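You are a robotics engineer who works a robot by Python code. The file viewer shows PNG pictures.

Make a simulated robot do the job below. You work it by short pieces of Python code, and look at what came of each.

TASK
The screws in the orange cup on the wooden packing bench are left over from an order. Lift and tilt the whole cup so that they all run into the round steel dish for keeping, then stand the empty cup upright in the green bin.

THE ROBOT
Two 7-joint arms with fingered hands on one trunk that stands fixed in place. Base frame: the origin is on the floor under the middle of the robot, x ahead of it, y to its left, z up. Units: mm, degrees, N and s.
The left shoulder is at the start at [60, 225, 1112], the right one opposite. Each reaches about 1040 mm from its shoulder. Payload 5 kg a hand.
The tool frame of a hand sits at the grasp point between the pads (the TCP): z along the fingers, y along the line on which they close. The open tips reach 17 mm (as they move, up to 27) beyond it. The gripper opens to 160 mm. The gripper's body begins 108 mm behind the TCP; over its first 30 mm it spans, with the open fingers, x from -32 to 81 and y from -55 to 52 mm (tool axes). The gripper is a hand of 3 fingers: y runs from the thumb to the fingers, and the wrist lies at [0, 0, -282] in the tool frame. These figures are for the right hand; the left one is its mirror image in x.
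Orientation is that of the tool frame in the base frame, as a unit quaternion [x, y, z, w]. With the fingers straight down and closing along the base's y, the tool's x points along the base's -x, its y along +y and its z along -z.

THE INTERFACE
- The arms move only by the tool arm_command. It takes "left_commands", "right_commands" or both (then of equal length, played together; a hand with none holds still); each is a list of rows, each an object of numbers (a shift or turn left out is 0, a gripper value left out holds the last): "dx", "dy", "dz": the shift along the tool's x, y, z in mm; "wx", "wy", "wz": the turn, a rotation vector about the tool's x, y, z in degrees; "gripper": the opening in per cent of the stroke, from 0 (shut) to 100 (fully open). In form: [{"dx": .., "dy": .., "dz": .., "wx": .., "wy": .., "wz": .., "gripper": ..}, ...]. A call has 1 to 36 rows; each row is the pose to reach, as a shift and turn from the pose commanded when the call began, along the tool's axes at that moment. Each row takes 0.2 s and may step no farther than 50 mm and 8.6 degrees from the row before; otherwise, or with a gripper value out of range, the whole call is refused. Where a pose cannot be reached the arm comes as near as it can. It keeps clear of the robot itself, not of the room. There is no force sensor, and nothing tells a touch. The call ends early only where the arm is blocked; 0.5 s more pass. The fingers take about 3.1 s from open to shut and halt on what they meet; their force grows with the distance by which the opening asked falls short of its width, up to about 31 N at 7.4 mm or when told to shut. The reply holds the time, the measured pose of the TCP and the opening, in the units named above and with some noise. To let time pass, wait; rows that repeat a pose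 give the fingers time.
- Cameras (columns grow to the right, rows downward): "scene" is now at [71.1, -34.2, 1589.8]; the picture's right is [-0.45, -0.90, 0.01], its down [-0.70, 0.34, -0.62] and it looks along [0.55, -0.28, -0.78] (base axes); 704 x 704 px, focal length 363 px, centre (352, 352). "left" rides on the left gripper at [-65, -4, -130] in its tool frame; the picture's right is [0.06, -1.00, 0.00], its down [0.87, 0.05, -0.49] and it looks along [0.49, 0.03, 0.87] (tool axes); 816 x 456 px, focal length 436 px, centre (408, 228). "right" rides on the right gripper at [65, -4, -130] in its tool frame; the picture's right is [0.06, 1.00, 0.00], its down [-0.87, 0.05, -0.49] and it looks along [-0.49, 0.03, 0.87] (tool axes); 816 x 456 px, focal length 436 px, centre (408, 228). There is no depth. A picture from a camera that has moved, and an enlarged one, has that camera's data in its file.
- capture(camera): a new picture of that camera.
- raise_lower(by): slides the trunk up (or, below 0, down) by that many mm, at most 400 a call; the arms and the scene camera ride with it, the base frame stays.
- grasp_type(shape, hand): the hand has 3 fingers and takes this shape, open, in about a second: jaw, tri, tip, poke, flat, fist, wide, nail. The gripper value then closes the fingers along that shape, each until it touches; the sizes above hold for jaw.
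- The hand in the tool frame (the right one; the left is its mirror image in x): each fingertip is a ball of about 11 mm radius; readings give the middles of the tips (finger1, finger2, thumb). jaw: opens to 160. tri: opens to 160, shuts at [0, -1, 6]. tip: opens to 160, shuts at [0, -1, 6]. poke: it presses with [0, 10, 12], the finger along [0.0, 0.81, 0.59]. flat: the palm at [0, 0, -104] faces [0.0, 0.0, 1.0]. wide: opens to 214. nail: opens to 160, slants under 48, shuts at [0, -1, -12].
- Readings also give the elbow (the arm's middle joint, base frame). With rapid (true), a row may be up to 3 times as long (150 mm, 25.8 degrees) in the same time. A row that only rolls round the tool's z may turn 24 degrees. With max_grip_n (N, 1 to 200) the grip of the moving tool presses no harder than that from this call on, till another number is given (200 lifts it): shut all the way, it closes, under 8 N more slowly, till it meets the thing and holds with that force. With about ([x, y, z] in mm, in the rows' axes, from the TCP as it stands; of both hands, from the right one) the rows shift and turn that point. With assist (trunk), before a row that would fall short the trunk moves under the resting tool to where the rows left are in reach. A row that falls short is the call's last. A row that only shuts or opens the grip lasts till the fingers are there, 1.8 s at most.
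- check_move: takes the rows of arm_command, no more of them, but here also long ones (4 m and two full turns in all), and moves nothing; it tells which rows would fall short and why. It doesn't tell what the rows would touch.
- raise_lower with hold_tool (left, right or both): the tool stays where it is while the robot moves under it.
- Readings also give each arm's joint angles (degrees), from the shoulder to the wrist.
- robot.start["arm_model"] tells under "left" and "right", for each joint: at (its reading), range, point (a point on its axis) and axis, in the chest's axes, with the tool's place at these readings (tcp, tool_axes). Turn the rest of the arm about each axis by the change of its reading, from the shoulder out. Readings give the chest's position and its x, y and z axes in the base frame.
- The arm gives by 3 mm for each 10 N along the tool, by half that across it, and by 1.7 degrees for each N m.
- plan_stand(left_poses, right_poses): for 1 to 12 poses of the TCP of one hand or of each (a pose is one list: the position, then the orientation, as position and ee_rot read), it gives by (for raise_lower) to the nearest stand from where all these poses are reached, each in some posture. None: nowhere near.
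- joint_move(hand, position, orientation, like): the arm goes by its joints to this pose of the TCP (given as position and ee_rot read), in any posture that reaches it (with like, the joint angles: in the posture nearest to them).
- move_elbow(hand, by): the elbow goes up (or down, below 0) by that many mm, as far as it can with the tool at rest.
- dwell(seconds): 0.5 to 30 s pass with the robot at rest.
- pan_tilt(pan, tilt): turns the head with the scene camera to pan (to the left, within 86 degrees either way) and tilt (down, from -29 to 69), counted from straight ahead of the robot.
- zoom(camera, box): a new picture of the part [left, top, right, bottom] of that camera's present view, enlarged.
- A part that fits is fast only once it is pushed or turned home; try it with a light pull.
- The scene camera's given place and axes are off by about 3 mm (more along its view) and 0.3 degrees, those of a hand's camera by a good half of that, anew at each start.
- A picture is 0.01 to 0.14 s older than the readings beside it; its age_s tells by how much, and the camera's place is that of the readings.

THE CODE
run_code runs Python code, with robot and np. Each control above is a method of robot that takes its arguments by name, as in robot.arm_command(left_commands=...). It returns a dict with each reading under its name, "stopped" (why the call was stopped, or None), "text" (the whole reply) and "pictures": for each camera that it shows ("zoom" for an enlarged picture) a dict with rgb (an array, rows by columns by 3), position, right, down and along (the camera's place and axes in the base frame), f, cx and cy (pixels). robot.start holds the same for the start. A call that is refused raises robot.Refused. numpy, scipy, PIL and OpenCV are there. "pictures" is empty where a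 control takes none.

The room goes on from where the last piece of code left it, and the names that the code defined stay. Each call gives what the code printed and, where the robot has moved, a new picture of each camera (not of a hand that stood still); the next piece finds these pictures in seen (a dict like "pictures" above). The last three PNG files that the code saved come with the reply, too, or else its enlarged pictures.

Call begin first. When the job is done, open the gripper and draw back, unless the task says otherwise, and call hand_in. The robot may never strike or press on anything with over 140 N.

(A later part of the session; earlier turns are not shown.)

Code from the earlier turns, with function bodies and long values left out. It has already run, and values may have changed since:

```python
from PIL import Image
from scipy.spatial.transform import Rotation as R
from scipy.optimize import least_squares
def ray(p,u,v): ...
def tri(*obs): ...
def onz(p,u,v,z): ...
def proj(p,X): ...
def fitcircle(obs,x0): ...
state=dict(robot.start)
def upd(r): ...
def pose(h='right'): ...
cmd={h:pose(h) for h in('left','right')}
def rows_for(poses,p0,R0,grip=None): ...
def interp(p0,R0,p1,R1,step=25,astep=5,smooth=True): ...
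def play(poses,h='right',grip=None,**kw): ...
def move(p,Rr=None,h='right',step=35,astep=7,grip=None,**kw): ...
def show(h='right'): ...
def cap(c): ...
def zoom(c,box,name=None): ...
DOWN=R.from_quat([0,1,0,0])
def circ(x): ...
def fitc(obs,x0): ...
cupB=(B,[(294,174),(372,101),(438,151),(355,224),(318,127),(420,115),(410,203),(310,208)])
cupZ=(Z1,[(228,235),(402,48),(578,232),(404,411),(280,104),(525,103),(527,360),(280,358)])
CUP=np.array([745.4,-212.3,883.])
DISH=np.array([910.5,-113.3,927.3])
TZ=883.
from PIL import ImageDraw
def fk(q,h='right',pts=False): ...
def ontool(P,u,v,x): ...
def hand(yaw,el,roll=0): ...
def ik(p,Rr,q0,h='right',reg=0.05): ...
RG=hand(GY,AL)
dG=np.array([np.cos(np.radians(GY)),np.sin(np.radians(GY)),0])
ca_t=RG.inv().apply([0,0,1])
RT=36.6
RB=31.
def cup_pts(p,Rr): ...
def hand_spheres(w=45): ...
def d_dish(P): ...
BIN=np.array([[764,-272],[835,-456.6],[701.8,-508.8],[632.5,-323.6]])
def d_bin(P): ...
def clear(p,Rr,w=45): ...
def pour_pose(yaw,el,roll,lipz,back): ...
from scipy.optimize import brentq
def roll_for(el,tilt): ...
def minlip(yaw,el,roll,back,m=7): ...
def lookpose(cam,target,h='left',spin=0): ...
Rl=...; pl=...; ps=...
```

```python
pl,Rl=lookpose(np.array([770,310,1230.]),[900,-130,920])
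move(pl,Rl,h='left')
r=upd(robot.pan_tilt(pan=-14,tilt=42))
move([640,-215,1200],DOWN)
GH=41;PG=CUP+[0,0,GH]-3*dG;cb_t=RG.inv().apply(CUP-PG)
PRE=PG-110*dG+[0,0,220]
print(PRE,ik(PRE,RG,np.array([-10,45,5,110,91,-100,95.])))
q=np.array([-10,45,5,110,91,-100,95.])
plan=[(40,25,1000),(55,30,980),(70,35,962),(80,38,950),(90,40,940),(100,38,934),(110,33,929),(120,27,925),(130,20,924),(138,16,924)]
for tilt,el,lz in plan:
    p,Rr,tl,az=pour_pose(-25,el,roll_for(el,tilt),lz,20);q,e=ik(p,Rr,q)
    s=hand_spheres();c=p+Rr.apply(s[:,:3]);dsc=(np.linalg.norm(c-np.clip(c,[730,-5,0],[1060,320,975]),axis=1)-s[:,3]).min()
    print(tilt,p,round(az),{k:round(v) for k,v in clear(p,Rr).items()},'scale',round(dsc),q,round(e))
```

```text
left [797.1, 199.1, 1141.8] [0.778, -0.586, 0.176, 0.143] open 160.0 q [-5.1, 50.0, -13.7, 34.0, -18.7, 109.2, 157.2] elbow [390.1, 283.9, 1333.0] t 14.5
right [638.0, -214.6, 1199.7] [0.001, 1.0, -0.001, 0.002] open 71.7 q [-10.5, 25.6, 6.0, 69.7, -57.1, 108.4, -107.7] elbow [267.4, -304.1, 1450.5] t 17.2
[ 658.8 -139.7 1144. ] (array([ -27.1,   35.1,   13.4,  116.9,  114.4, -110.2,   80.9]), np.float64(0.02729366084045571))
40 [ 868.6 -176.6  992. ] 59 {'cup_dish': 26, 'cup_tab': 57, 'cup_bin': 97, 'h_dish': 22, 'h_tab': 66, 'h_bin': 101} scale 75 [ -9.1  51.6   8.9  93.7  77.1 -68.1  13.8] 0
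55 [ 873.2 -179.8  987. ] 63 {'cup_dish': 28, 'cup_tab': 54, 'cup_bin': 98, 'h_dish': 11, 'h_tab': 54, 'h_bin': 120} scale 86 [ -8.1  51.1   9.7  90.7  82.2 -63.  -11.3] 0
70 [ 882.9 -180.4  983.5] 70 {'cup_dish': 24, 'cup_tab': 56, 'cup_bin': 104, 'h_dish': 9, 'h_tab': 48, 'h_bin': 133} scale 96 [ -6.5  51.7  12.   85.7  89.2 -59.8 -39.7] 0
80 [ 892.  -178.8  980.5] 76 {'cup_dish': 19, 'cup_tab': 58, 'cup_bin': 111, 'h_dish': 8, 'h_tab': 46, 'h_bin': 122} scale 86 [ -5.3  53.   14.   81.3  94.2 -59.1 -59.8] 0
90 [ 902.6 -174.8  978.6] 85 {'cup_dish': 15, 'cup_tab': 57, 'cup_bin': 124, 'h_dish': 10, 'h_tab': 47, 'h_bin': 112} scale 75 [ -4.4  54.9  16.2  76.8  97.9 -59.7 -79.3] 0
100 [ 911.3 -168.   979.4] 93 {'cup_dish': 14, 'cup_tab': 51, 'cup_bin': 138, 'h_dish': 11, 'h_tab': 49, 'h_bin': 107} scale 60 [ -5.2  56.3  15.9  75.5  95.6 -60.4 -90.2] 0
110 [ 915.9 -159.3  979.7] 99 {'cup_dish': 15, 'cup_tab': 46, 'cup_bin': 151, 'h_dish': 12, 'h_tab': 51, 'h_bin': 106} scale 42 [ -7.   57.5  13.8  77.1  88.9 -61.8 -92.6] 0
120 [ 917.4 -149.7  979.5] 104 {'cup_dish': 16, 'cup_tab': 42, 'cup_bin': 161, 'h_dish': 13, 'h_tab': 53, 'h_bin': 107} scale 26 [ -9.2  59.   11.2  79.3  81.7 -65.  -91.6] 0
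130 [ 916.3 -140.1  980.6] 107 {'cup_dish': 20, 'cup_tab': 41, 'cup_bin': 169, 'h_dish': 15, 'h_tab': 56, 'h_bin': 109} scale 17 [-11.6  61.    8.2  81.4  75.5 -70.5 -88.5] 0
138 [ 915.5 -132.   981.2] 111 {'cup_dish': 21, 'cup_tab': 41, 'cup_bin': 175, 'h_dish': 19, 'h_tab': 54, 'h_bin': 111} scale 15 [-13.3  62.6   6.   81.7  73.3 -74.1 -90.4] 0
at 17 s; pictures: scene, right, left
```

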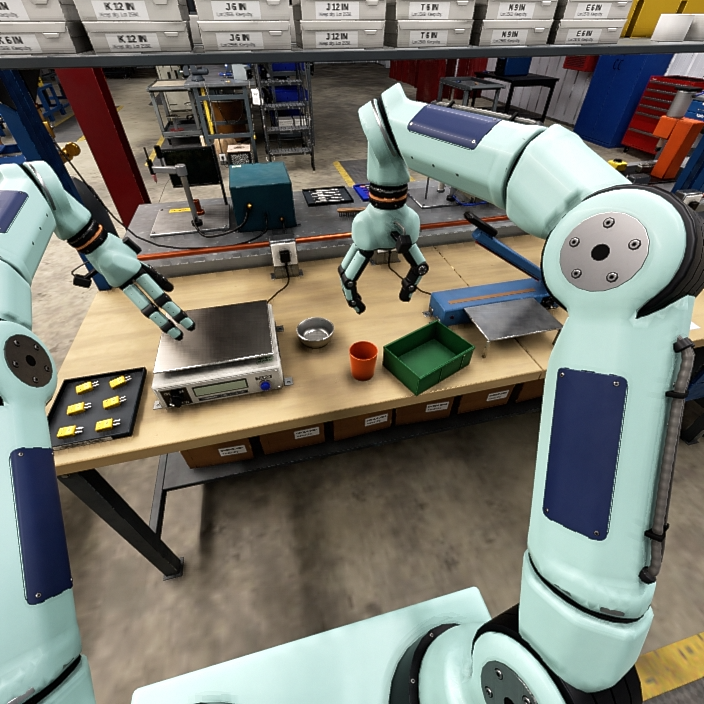

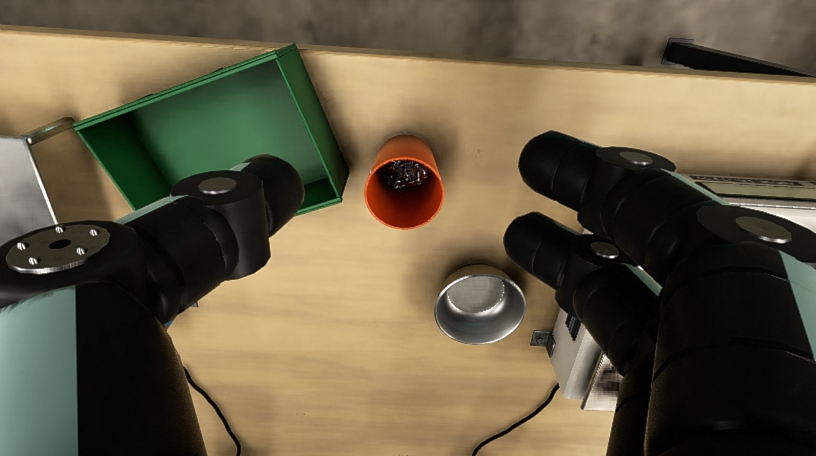

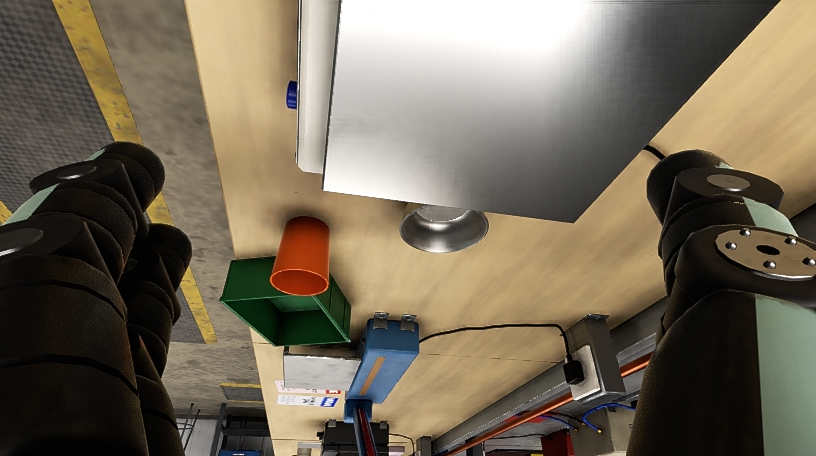

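```python
print(tri((seen['left'],323,190),(seen['scene'],273,357)),tri((seen['left'],574,222),(seen['scene'],267,301)),tri((seen['left'],574,222),(seen['right'],581,410)))
print('cup3',fitc([cupB,cupZ,(seen['left'],[(270,279),(329,285),(298,267),(300,296)]),(seen['right'],[(365,192),(444,194),(404,158),(404,228)])],[740,-214,965,37]))
r=upd(robot.joint_move(hand='right',position=[660,-150,1170],orientation=list(RG.as_quat()),like=[-20,32,15,115,112,-112,82]))
show();cmd['right']=pose();print(r['stopped'])
```

```text
(array([763.3,   7. , 979.8]), [5.5, 5.5]) (array([1010.1,    5. ,  978.6]), [4.9, 4.9]) (array([1005.1,   12.4,  987.6]), [1.9, 1.9])
cup3 (array([ 745.3, -212.4,  966.7,   36.6]), np.float64(2.9561744637010245))
right [659.7, -151.7, 1169.9] [0.747, -0.271, 0.571, 0.207] open 71.6 q [-25.6, 32.0, 14.8, 117.0, 113.5, -109.9, 78.3] elbow [279.0, -229.3, 1452.7] t 26.7
None
at 27 s; pictures: scene, right
```

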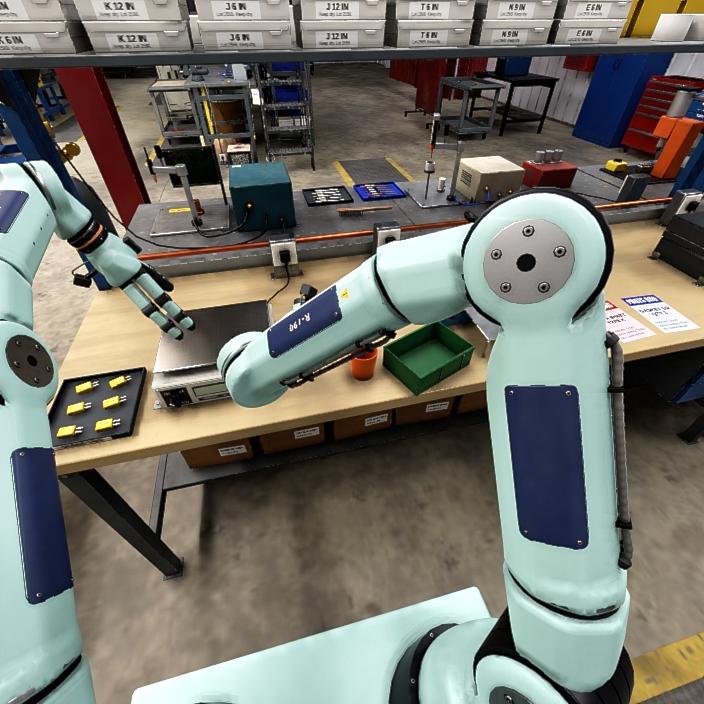

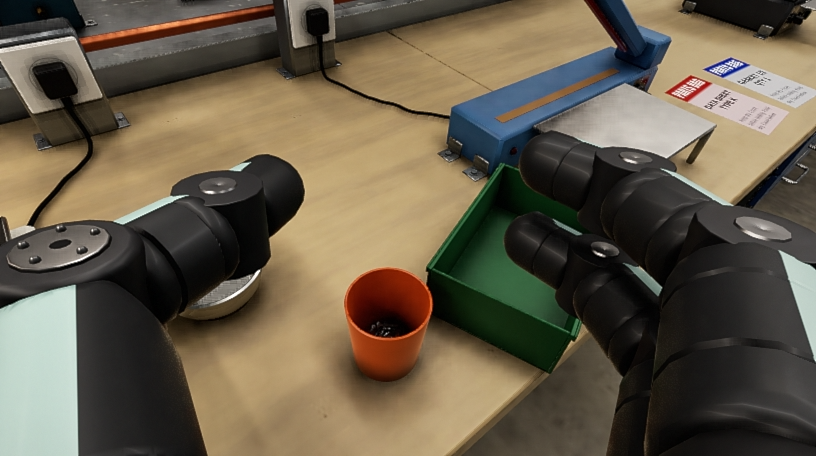

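```python
P1=PG-80*dG+[0,0,25]
print(P1,{k:round(v) for k,v in clear(P1,RG,63).items()})
move(P1+[0,0,100],RG,grip=64)
move(P1,RG,step=25)
print(state['right_fingertips'])
def overlay(P,name,circles=(),pts=()):
    im=Image.fromarray(P['rgb']);d=ImageDraw.Draw(im)
    for c in circles:
        for u,v in proj(P,circ(c)[::24]): d.ellipse([u-1,v-1,u+1,v+1],fill='cyan')
    for x in pts:
        u,v=proj(P,x);d.ellipse([u-2,v-2,u+2,v+2],fill='magenta')
    im.save(name)
V3=cap('right')
overlay(V3,'a.png',[[*CUP[:2],966,RT],[*CUP[:2],883,RB],[*DISH,54]],[[*b,950] for b in BIN])
```

```text
[ 681.8 -158.9  949. ] {'cup_dish': 145, 'cup_tab': 25, 'cup_bin': 99, 'h_dish': 120, 'h_tab': 39, 'h_bin': 86}
right [682.5, -158.0, 1049.6] [0.743, -0.273, 0.574, 0.208] open 100.1 q [-23.3, 45.4, 9.3, 117.7, 105.9, -109.4, 92.6] elbow [345.4, -191.1, 1395.6] t 28.3
right [681.4, -157.4, 950.7] [0.744, -0.273, 0.573, 0.208] open 100.1 q [-22.1, 57.6, 5.6, 115.9, 102.5, -110.9, 103.8] elbow [391.0, -158.0, 1331.1] t 29.9
[[15.2, 61.1, 5.8], [-15.2, 61.4, 5.8], [0.5, -63.1, 4.5]]
at 30 s; pictures: scene, right, a.png
```

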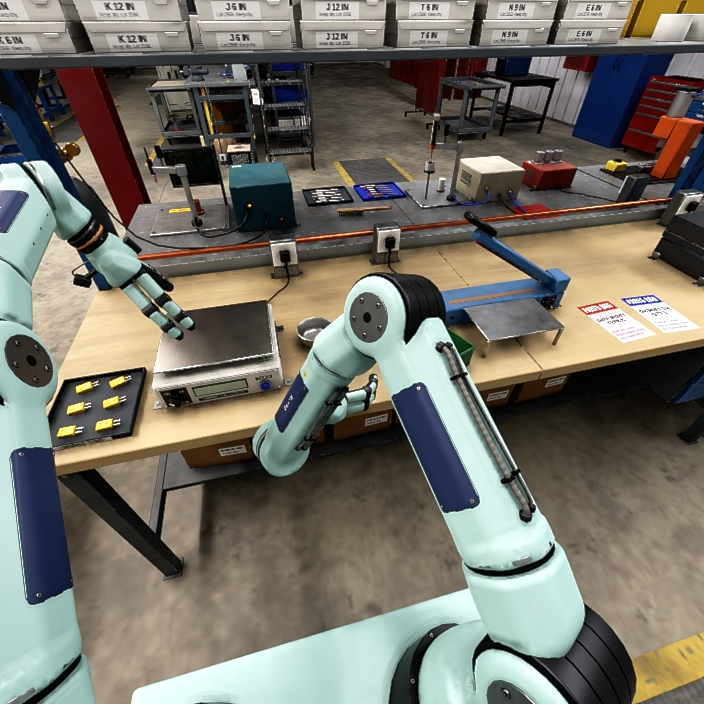

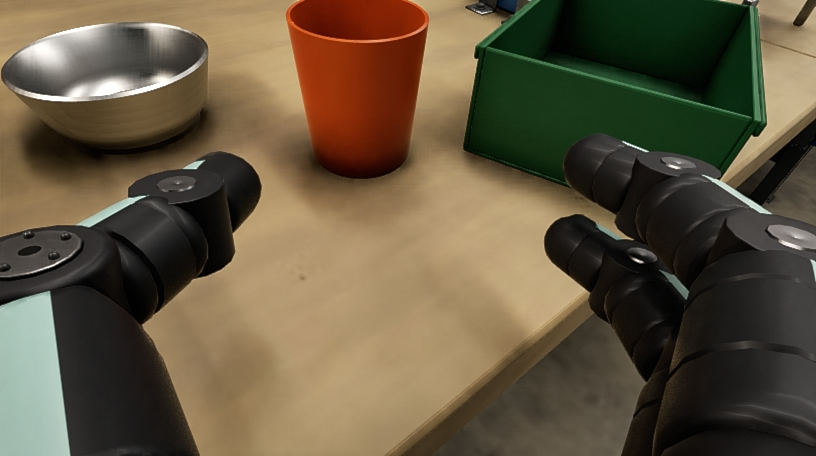

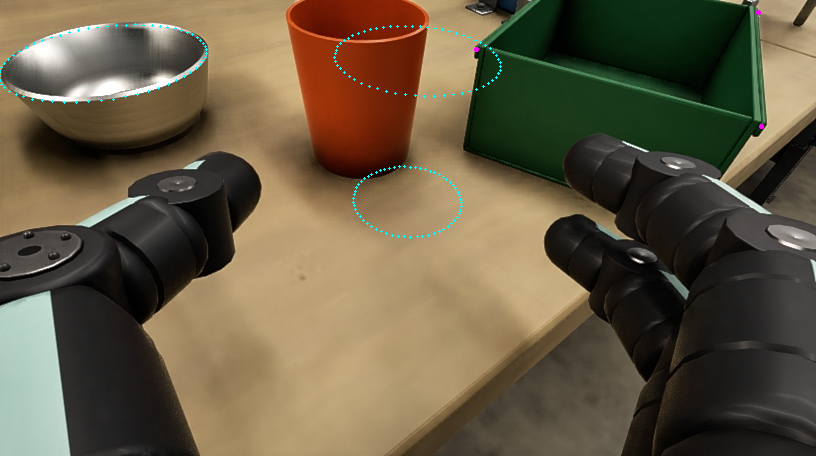

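```python
L=cap('left');overlay(L,'a.png',[[*CUP[:2],966,RT],[*CUP[:2],883,RB],[*DISH,54]],[[*b,950] for b in BIN])
print('rim now',fitc([(V3,[(286,15),(429,20),(360,42),(310,34),(410,36)])],[780,-212,966,36.6]))
print([onz(V3,u,v,966.5) for u,v in [(286,15),(429,20),(360,42)]], onz(V3,360,179,883))
# the picture after the joint move
Rr=R.from_quat([0.747,-0.271,0.571,0.207]);pp=np.array([659.7,-151.7,1169.9])
p,Rn=pose()
old=dict(V3);old['position']=pp+Rr.apply(Rn.inv().apply(V3['position']-p))
for k in('right','down','along'): old[k]=Rr.apply(Rn.inv().apply(V3[k]))
print('earlier',[onz(old,u,v,966.5) for u,v in [(345,302),(433,304),(388,267),(388,340)]])
V4=cap('right');Image.fromarray(V4['rgb']).save('b.png')
```

```text
rim now (array([ 786.4, -208.8,  972.5,   33.9]), np.float64(0.29345613897653045))
[array([ 818.6, -186.4,  966.5]), array([ 776.8, -246. ,  966.5]), array([ 771.1, -198.8,  966.5])] [ 776.4 -200.4  883. ]
earlier [array([ 769.3, -186.5,  966.5]), array([ 724.4, -244.3,  966.5]), array([ 778.7, -238.1,  966.5]), array([ 719.6, -193.7,  966.5])]
at 30 s; pictures: a.png, b.png
```

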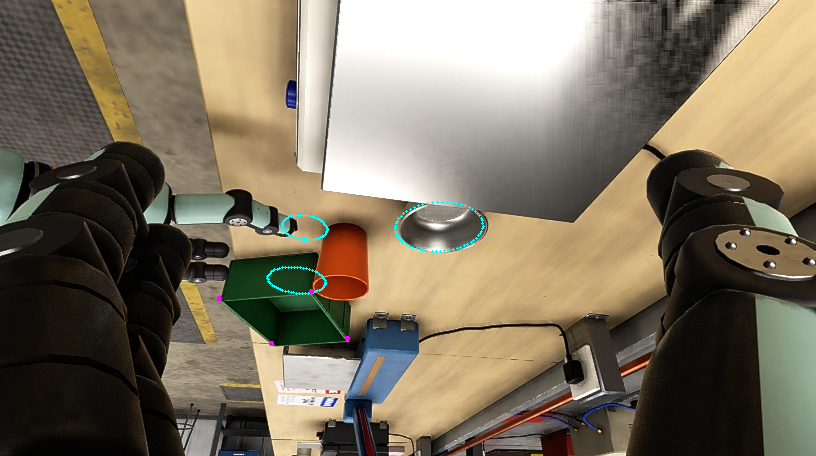

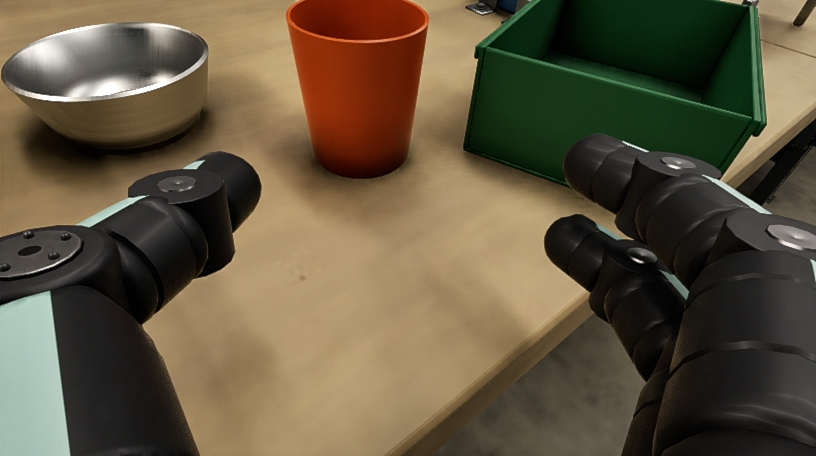

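```python
ZL=zoom('left',[290,205,400,315],'a.png')
def fitxy(obs,z,r,x0):
    def res(x):
        out=[]
        for P,pts in obs:
            c=proj(P,circ([*x,z,r]))
            out+=[np.min(np.linalg.norm(c-np.array(q),axis=1)) for q in pts]
        return out
    s=least_squares(res,x0,diff_step=1e-3);return s.x,s.fun
print(fitxy([(V3,[(286,15),(429,20),(360,42),(310,34),(410,36)])],966.5,36.6,[798,-216]))
def d_scale(c): return np.linalg.norm(c-np.clip(c,[730,0,0],[1060,320,992]),axis=1)
def hclear(p,Rr,w):
    s=hand_spheres(w);c=p+Rr.apply(s[:,:3])
    return np.array([(d_dish(c)-s[:,3]).min(),(d_bin(c)-s[:,3]).min(),(d_scale(c)-s[:,3]).min(),(c[:,2]-s[:,3]).min()-TZ])
CUP2=np.array([799,-217,883.])
for al in(15,22):
  for yaw in(-40,-45,-50,-55,-60,-65):
    d=np.array([np.cos(np.radians(yaw)),np.sin(np.radians(yaw)),0]);Rr=hand(yaw,al)
    print(al,yaw,hclear(CUP2+[0,0,42]-3*d,Rr,55),np.min([hclear(CUP2+[0,0,42+k*.5]-(3+k)*d,Rr,55) for k in range(0,70,10)],0))
```

```text
(array([ 801.4, -218.9]), array([0.4, 0. , 0.2, 0.3, 0.2]))
15 -40 [24.5 -2.2 64.9 15. ] [24.5 -2.2 59.  15. ]
15 -45 [21.5  0.4 53.3 15. ] [21.5  0.4 41.8 15. ]
15 -50 [17.8  3.8 39.8 15. ] [17.8  3.8 23.7 15. ]
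15 -55 [13.5  8.  22.2 15. ] [13.5  8.   5.2 15. ]
15 -60 [ 8.6 12.6  2.3 15. ] [  8.6  12.6 -13.4  15. ]
15 -65 [  3.5  17.3 -17.5  15. ] [  3.5  17.3 -27.7  15. ]
22 -40 [24.4 -3.2 67.2 14.8] [24.4 -3.2 59.7 14.8]
22 -45 [21.4 -0.5 56.5 14.8] [21.4 -0.5 43.4 14.8]
22 -50 [18.1  2.5 41.8 14.8] [18.1  2.5 26.8 14.8]
22 -55 [14.4  6.6 24.2 14.8] [14.4  6.6 11.1 14.8]
22 -60 [10.6 11.1  5.9 14.8] [10.6 11.1 -3.2 14.8]
22 -65 [  7.2  15.8 -10.9  14.8] [  7.2  15.8 -10.9  14.8]
at 30 s; pictures: a.png
```

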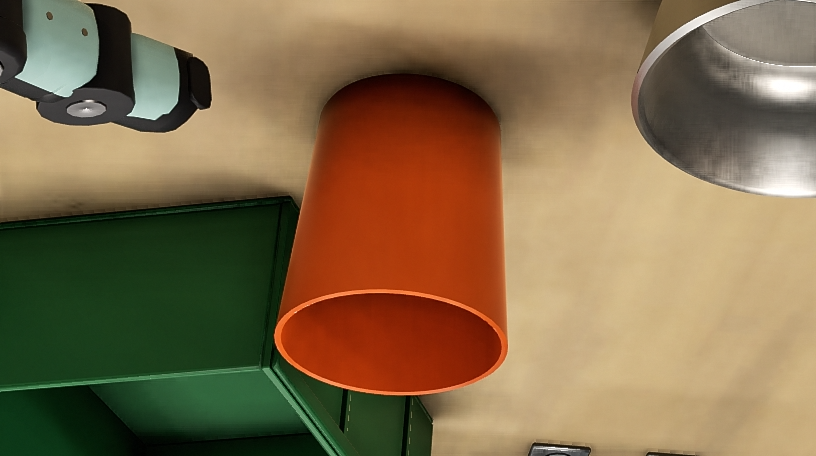

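```python
print(fitxy([(ZL,[(274,338),(508,346),(385,290),(395,396)])],966.5,36.6,[798,-216]))
CUP2=np.array([801.4,-218.9,883.])
RT1=hand(25,80)
print(hclear(CUP2+[0,0,64],RT1,62))
move(P1+[0,0,110],RG)
ps=interp(*cmd['right'],CUP2+[0,0,170],RT1,40,7.5)
q=np.array(state['right_joint angles'])
for p,Rr in ps[::3]:
    q,e=ik(p,Rr,q);print(q,round(e))
print(len(ps),robot.check_move(right_commands=rows_for(ps,*cmd['right']))['text'])
```

```text
(array([ 803.1, -221.3]), array([2.5, 2.6, 1.5, 2.6]))
[ 79.1  28.2 138.8  44.5]
right [681.5, -158.5, 1059.2] [0.745, -0.272, 0.573, 0.208] open 100.1 q [-22.7, 44.3, 10.4, 117.7, 106.2, -109.6, 91.3] elbow [340.1, -194.3, 1398.3] t 31.4
[ -21.8   43.4   11.5  118.   106.1 -108.3   88.4] 0
[-14.5  38.4  17.1 119.3  98.7 -96.5  71.9] 0
[ -2.4  31.6  24.7 115.9  94.9 -73.   38.2] 0
[ 13.2  32.4  37.7 102.6 112.9 -60.9  -8.8] 0
[ 20.3  42.8  49.   81.2 137.  -76.4 -43. ] 0
[ 16.6  52.2  51.2  59.7 150.8 -96.3 -57. ] 0
18 every row is in reach
right fingertips at the last pose, as now bent (base frame): [[842.0, -267.0, 1051.0], [815.0, -279.0, 1045.0], [776.0, -160.0, 1049.0]]
at 31 s; pictures: scene, right
```

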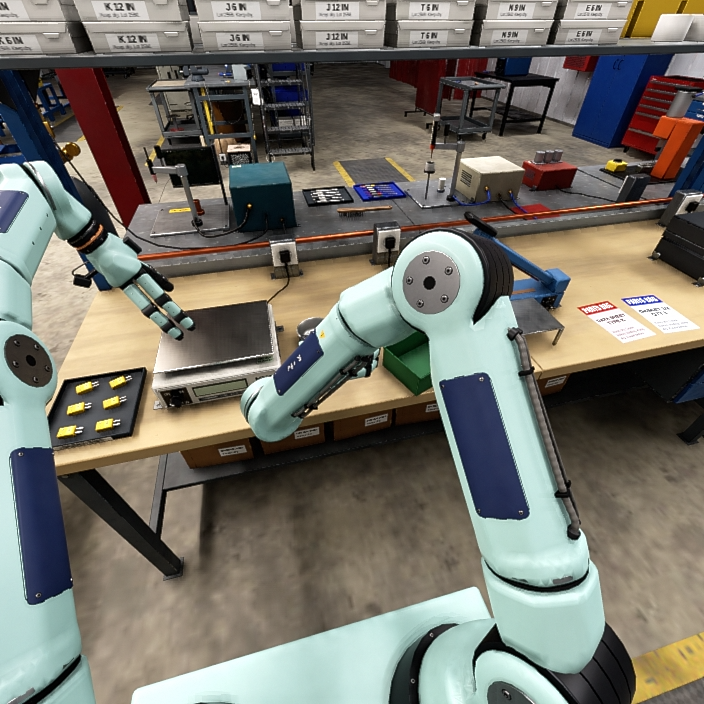

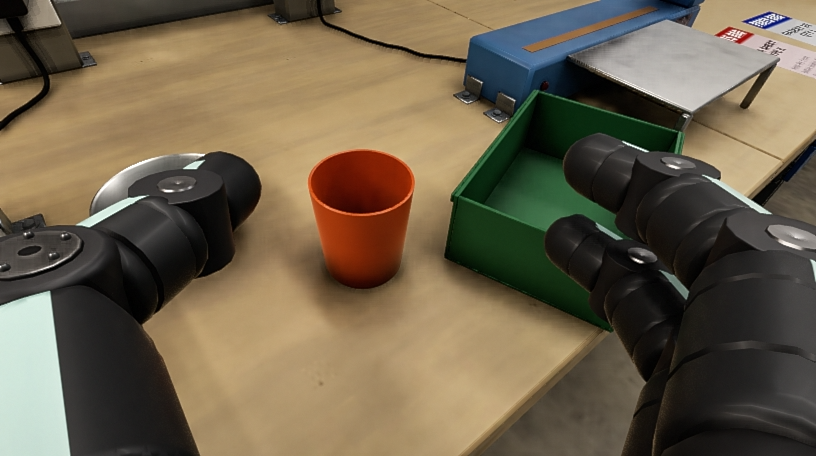

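```python
V5=seen['right']
print(fitxy([(V5,[(308,180),(415,181),(361,150),(361,215)])],966.5,36.6,[798,-216]))
RT1=hand(20,80)
move(CUP2+[0,0,165],RT1,step=35,astep=6.5)
V6=cap('right');overlay(V6,'a.png',[[*CUP2[:2],966.5,RT],[*CUP2[:2],886,29],[*DISH,54]],[[*b,950] for b in BIN])
```

```text
(array([ 797.8, -217.7]), array([0.1, 0.2, 1. , 0.8]))
right [802.8, -218.1, 1049.4] [0.981, 0.173, 0.085, -0.015] open 100.2 q [14.6, 54.0, 50.3, 54.9, 152.4, -99.5, -54.6] elbow [398.3, -351.3, 1293.6] t 36.3
at 36 s; pictures: scene, right, a.png
```

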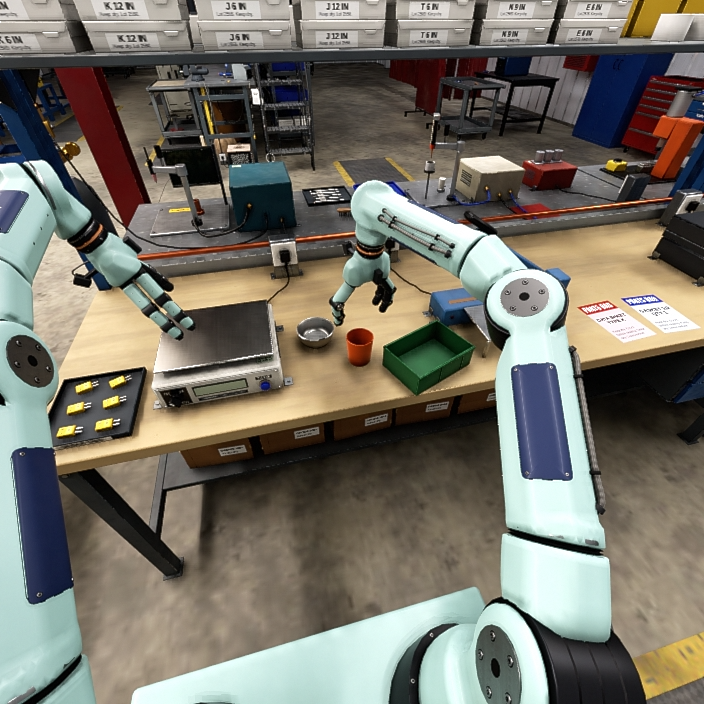

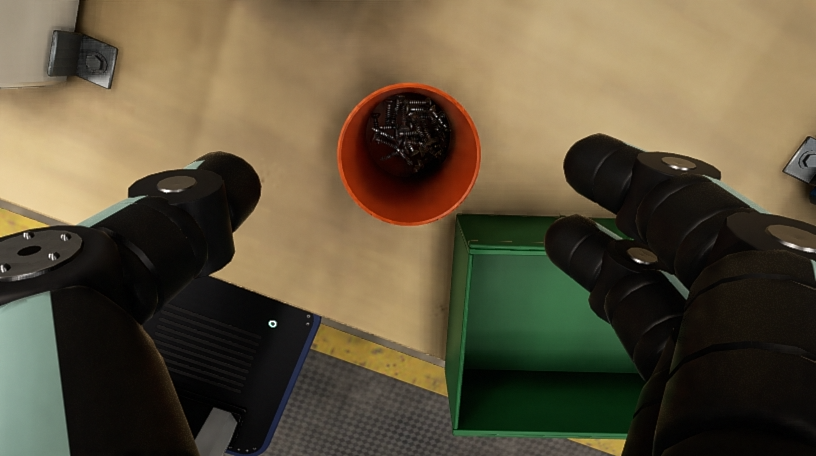

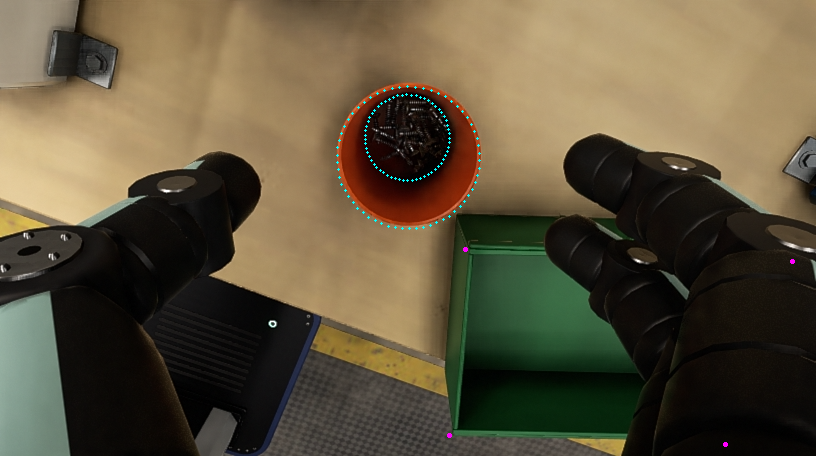

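```python
print(fitxy([(V6,[(338,153),(481,153),(410,83),(410,225)])],966.5,36.6,[798,-216]))
CUP2=np.array([802,-218.7,883.])
PT=CUP2+[-1,0,64]
move(PT,RT1,step=20)
V7=cap('right');overlay(V7,'a.png',[[*CUP2[:2],966.5,RT]])
```

```text
(array([ 803.4, -218.6]), array([0.1, 0.1, 0.3, 0.5]))
right [801.8, -218.3, 947.6] [0.981, 0.173, 0.086, -0.013] open 100.2 q [20.1, 59.0, 50.5, 64.2, 141.5, -87.0, -54.8] elbow [407.0, -375.7, 1253.2] t 38.6
at 39 s; pictures: scene, right, a.png
```

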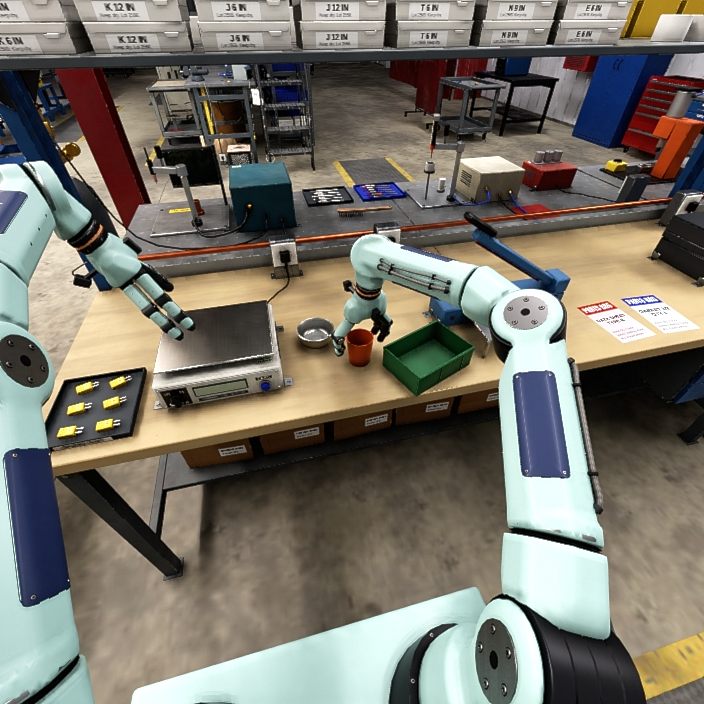

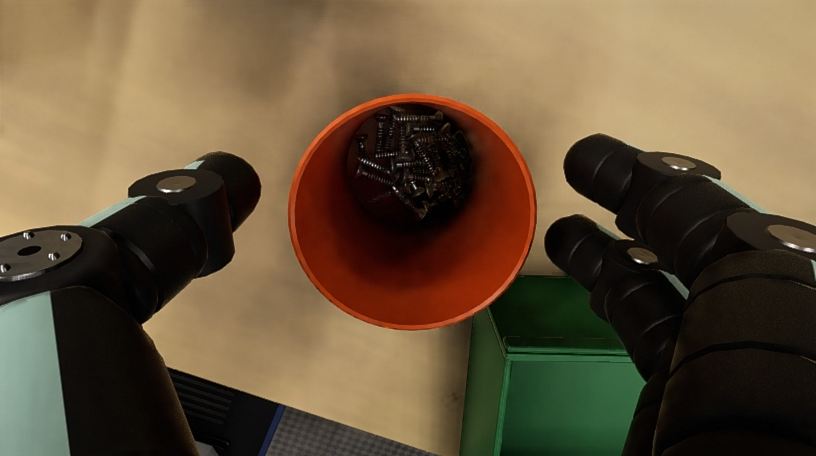

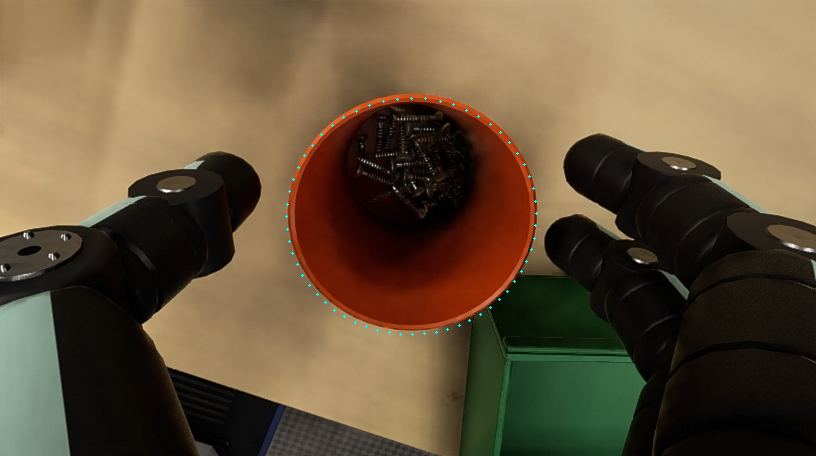

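```python
play([cmd['right']]*2,grip=50)
play([cmd['right']]*6,grip=0,max_grip_n=12)
show();print(state['right_fingertips'])
V8=cap('right');Image.fromarray(V8['rgb']).save('a.png')
move(PT+[0,0,20],RT1,step=6)
print(state['right_fingertips'])
ZL=zoom('left',[280,195,420,335],'b.png')
```

```text
right [801.9, -218.3, 947.4] [0.981, 0.173, 0.086, -0.013] open 62.6 q [20.1, 59.0, 50.5, 64.2, 141.5, -87.0, -54.8] elbow [407.0, -375.7, 1253.2] t 42.4
[[15.1, 41.1, 6.2], [-15.1, 42.0, 5.7], [-0.9, -43.3, 4.5]]
right [801.9, -216.9, 968.6] [0.981, 0.173, 0.086, -0.013] open 62.6 q [19.3, 57.8, 50.8, 63.2, 143.4, -89.2, -54.6] elbow [405.6, -372.0, 1263.5] t 43.9
[[15.1, 41.1, 6.2], [-15.1, 42.0, 5.7], [-0.9, -43.3, 4.5]]
at 44 s; pictures: scene, right, a.png, b.png
```

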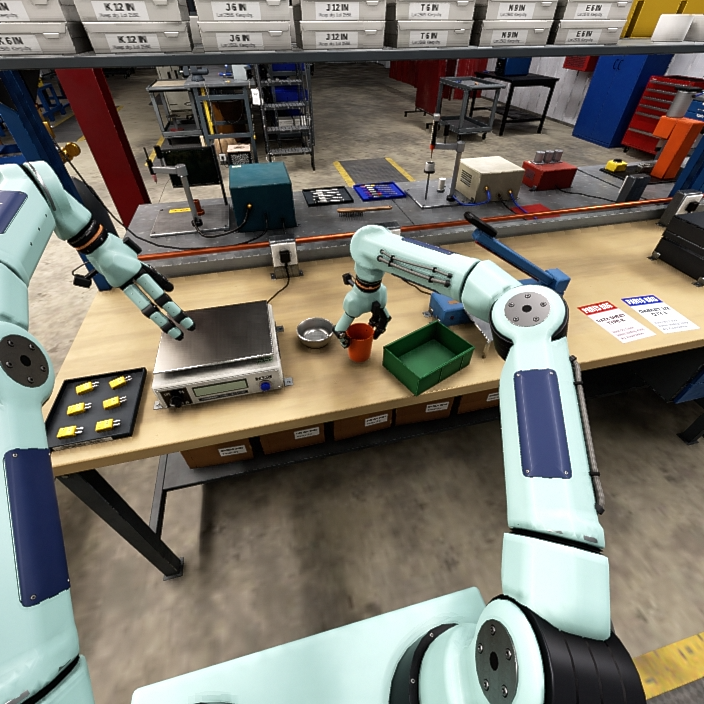

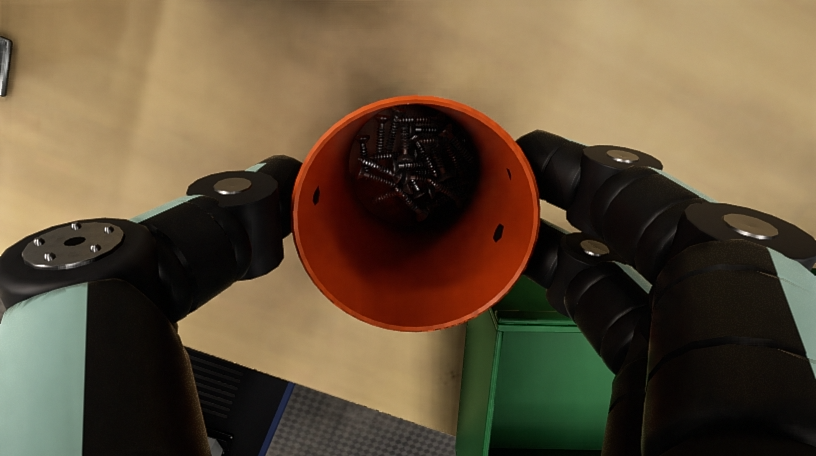

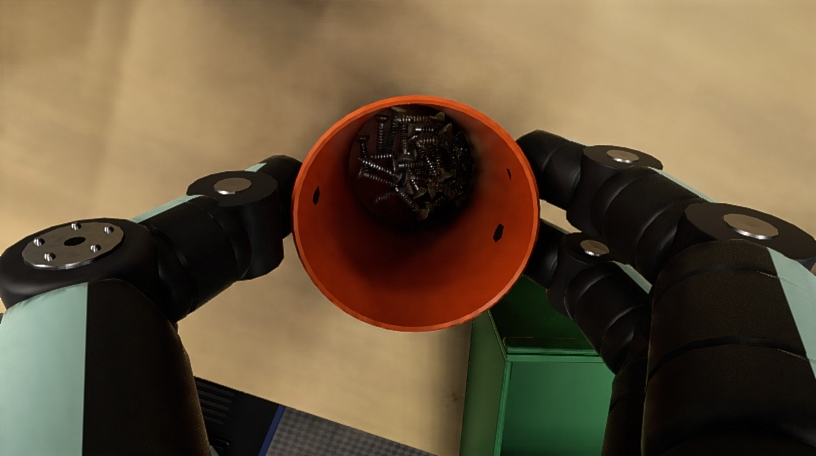

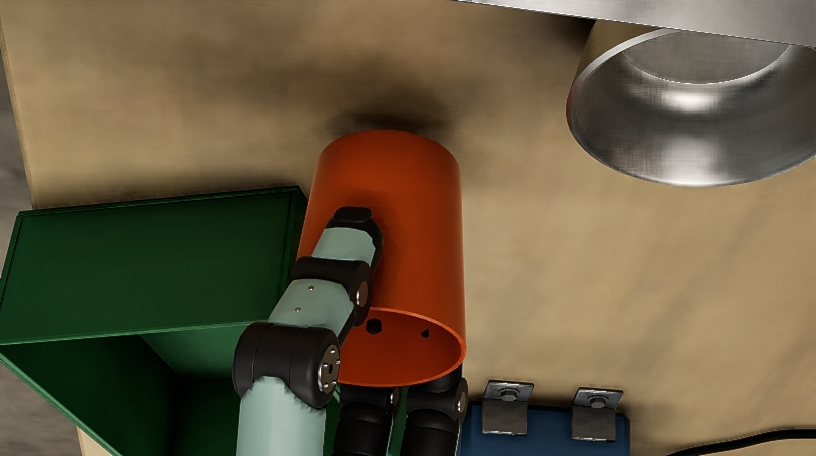

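```python
CUP3=np.array([755,-172,883.])
for yaw in(-20,-25,-30):
    d=np.array([np.cos(np.radians(yaw)),np.sin(np.radians(yaw)),0]);Rr=hand(yaw,15)
    print(yaw,hclear(CUP3+[0,0,42]-3*d,Rr,62),np.min([hclear(CUP3+[0,0,42+k*.3]-(3+k)*d,Rr,62) for k in range(0,90,10)],0))
PT3=PT+(CUP3-CUP2)
move(PT3+[0,0,20],RT1,step=12)
move(PT3+[0,0,3],RT1,step=6)
move(PT3+[0,0,-0.7],RT1,step=2)
play([cmd['right']]*2,grip=48)
play([cmd['right']]*2,grip=64);show()
V9=cap('right');Image.fromarray(V9['rgb']).save('a.png')
move(PT3+[0,0,110],RT1,step=25)
```

```text
-20 [66.8 34.5 66.9 15. ] [66.8 34.5 62.1 15. ]
-25 [61.9 37.8 64.9 15. ] [61.9 37.8 54.3 15. ]
-30 [57.4 41.5 63.7 15. ] [57.4 41.5 45.6 15. ]
right [754.6, -171.3, 966.8] [0.981, 0.173, 0.087, -0.013] open 62.6 q [19.5, 53.0, 50.4, 77.1, 141.6, -83.5, -46.3] elbow [386.7, -382.9, 1294.1] t 46.2
right [754.7, -168.8, 950.0] [0.981, 0.173, 0.086, -0.013] open 62.6 q [19.9, 54.1, 49.8, 77.9, 139.9, -81.6, -46.4] elbow [390.8, -380.6, 1286.5] t 47.7
right [755.4, -172.1, 947.1] [0.981, 0.173, 0.086, -0.013] open 62.6 q [20.0, 54.3, 49.7, 78.1, 139.6, -81.3, -46.4] elbow [391.7, -383.1, 1283.3] t 48.5
right [755.3, -170.9, 945.5] [0.981, 0.173, 0.086, -0.013] open 100.0 q [20.2, 54.2, 49.7, 78.3, 139.5, -81.2, -46.4] elbow [390.9, -380.1, 1284.5] t 51.1
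right [754.5, -170.0, 1057.5] [0.981, 0.173, 0.086, -0.013] open 100.0 q [16.2, 48.7, 52.6, 70.1, 150.7, -94.7, -45.9] elbow [373.4, -366.9, 1325.2] t 52.9
at 53 s; pictures: scene, right, a.png
```

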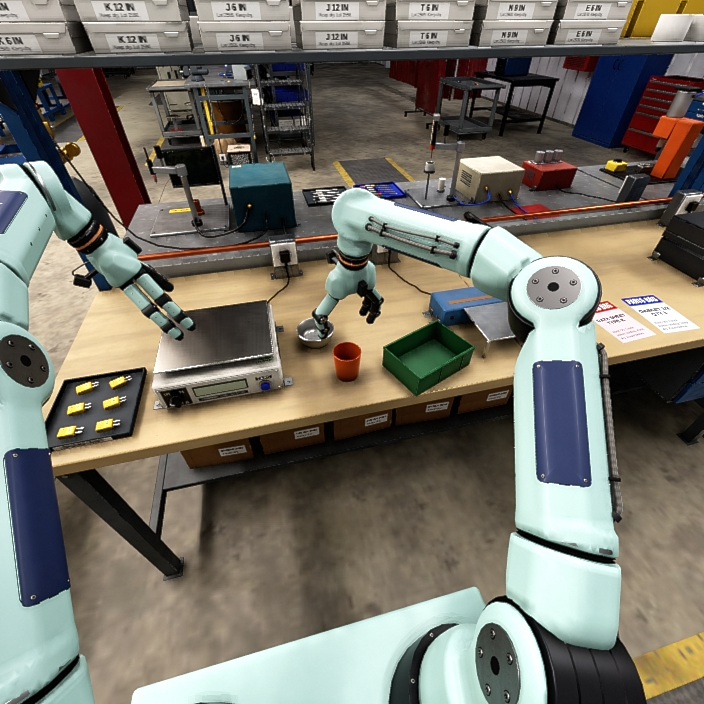

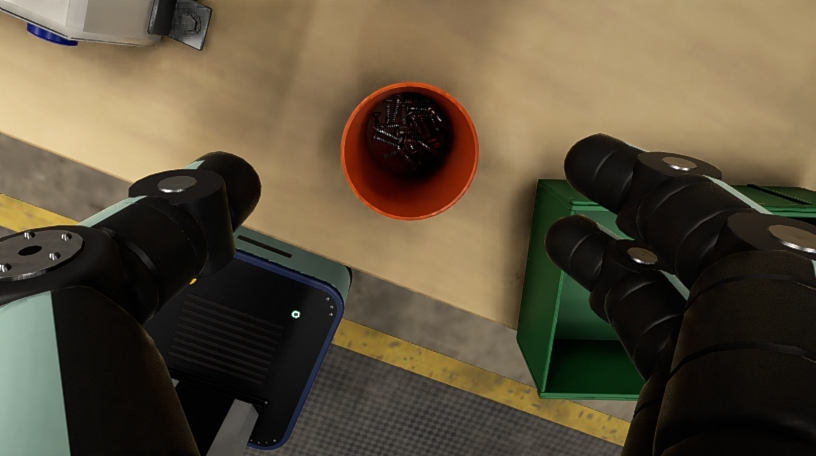

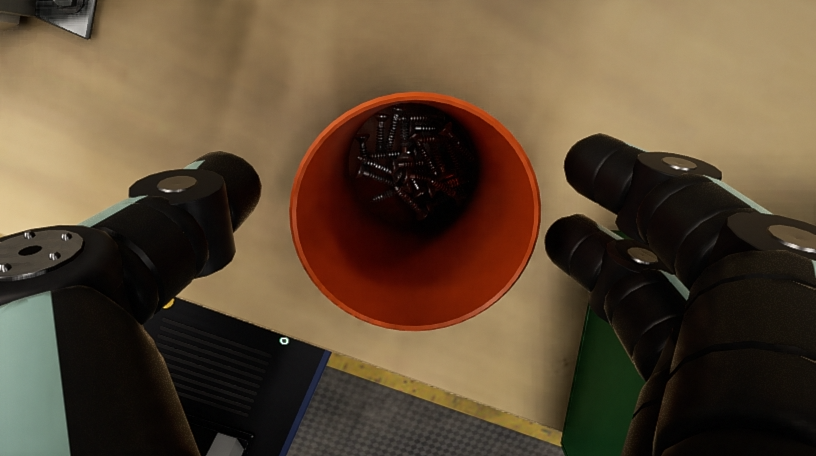

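```python
V10=seen['right']
c,_=fitxy([(V10,[(341,150),(479,150),(410,82),(410,220)])],966.5,36.6,[755,-172]);print(c)
CUP=np.r_[c-[0.7,0],883.]
for cam in ([735,225,1310],[720,220,1300],[700,220,1320]):
    pl,Rl=lookpose(np.array(cam,float),[895,-130,920])
    ps=interp(*cmd['left'],pl,Rl,40,8,False)
    t=robot.check_move(left_commands=rows_for(ps,*cmd['left']))['text'];print(cam,pl,t[:200])
    if t.startswith('every'):
        move(pl,Rl,h='left');break
GY=-25;RG=hand(GY,15);dG=np.array([np.cos(np.radians(GY)),np.sin(np.radians(GY)),0])
PG=CUP+[0,0,41]-3*dG;P1=PG-75*dG+[0,0,22]
ps=interp(*cmd['right'],P1+[0,0,110],RG,35,6.5)
t=robot.check_move(right_commands=rows_for(ps,*cmd['right']))['text'];print(t)
if t.startswith('every'):
    play(ps);show()
    move(P1,RG,step=25)
    V11=cap('right');overlay(V11,'a.png',[[*CUP[:2],966.5,RT],[*CUP[:2],883,RB],[*DISH,54]],[[*b,950] for b in BIN])
```

```text
[ 756.4 -172.4]
[735, 225, 1310] [ 771.4  134.5 1202.2] left hand would fall short: row 2, 3 (row 2: the arm is stretched; short by 10.0 mm and 2.0 degrees; the last pose is in reach with the trunk moved by 50.0 mm; with assist the robot looks for a place 
[720, 220, 1300] [ 760.8  129.5 1193.7] every row is in reach
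left fingertips at the last pose, as now bent (base frame): [[671.0, 102.0, 1184.0], [684.0, 76.0, 1192.0], [841.0, 171.0, 1189.0]]
left [756.3, 132.4, 1194.4] [0.841, -0.522, 0.119, 0.076] open 160.0 q [-24.1, 44.4, -29.6, 44.2, -19.0, 105.9, 174.9] elbow [345.2, 217.3, 1399.2] t 55.1
every row is in reach
right fingertips at the last pose, as now bent (base frame): [[668.0, -198.0, 1069.0], [662.0, -195.0, 1040.0], [717.0, -83.0, 1055.0]]
right [686.3, -139.0, 1055.8] [0.775, -0.17, 0.595, 0.132] open 100.1 q [-8.7, 42.2, 24.0, 127.0, 89.2, -109.7, 87.6] elbow [350.3, -262.2, 1389.4] t 59.5
right [686.1, -137.7, 945.1] [0.775, -0.17, 0.595, 0.132] open 100.1 q [-9.4, 56.5, 16.3, 125.0, 85.6, -117.0, 102.5] elbow [407.8, -227.3, 1313.6] t 61.2
at 61 s; pictures: scene, right, left, a.png
```

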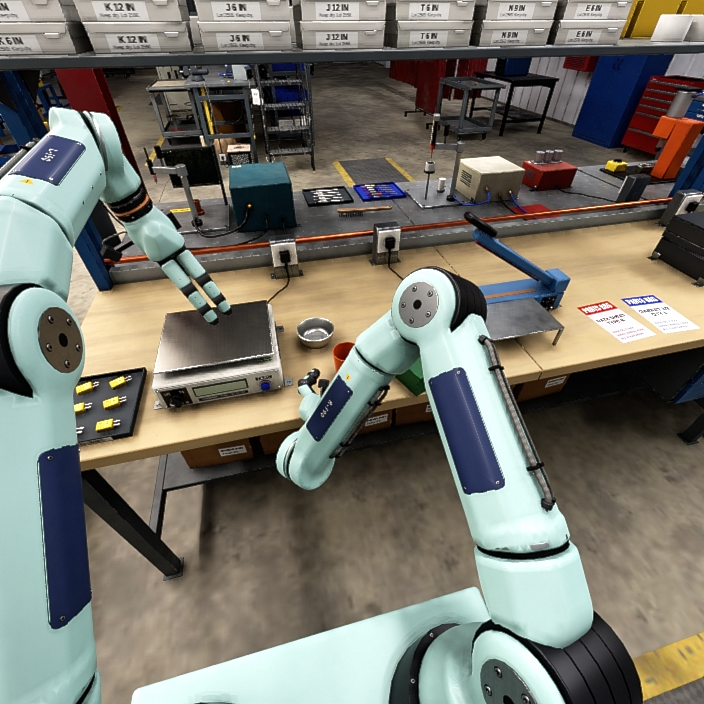

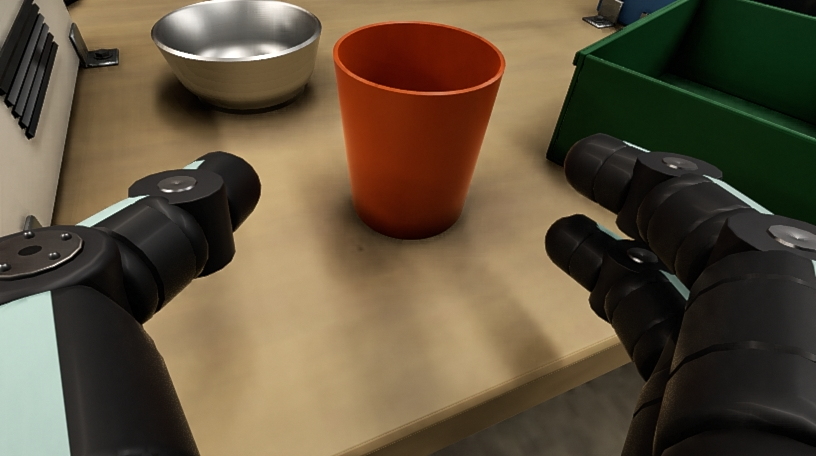

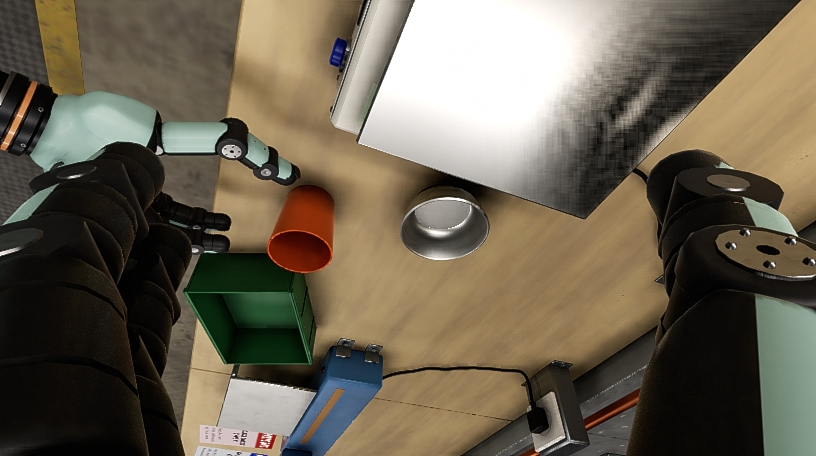

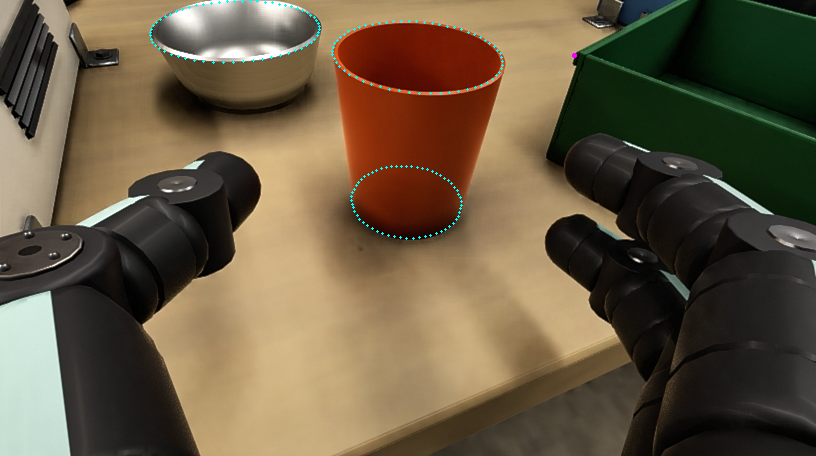

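```python
PG=CUP+[0,0,41]-4*dG
move(PG,RG,step=12)
V12=cap('right');overlay(V12,'a.png',[[*CUP[:2],966.5,RT],[*CUP[:2],883,RB],[*DISH,54]])
ZL=zoom('left',[200,130,400,300],'b.png')
```

```text
right [751.7, -169.7, 923.3] [0.775, -0.171, 0.594, 0.132] open 100.1 q [-1.9, 59.0, 16.8, 115.3, 73.0, -107.7, 91.2] elbow [422.0, -262.9, 1284.7] t 63.5
at 64 s; pictures: scene, right, a.png, b.png
```

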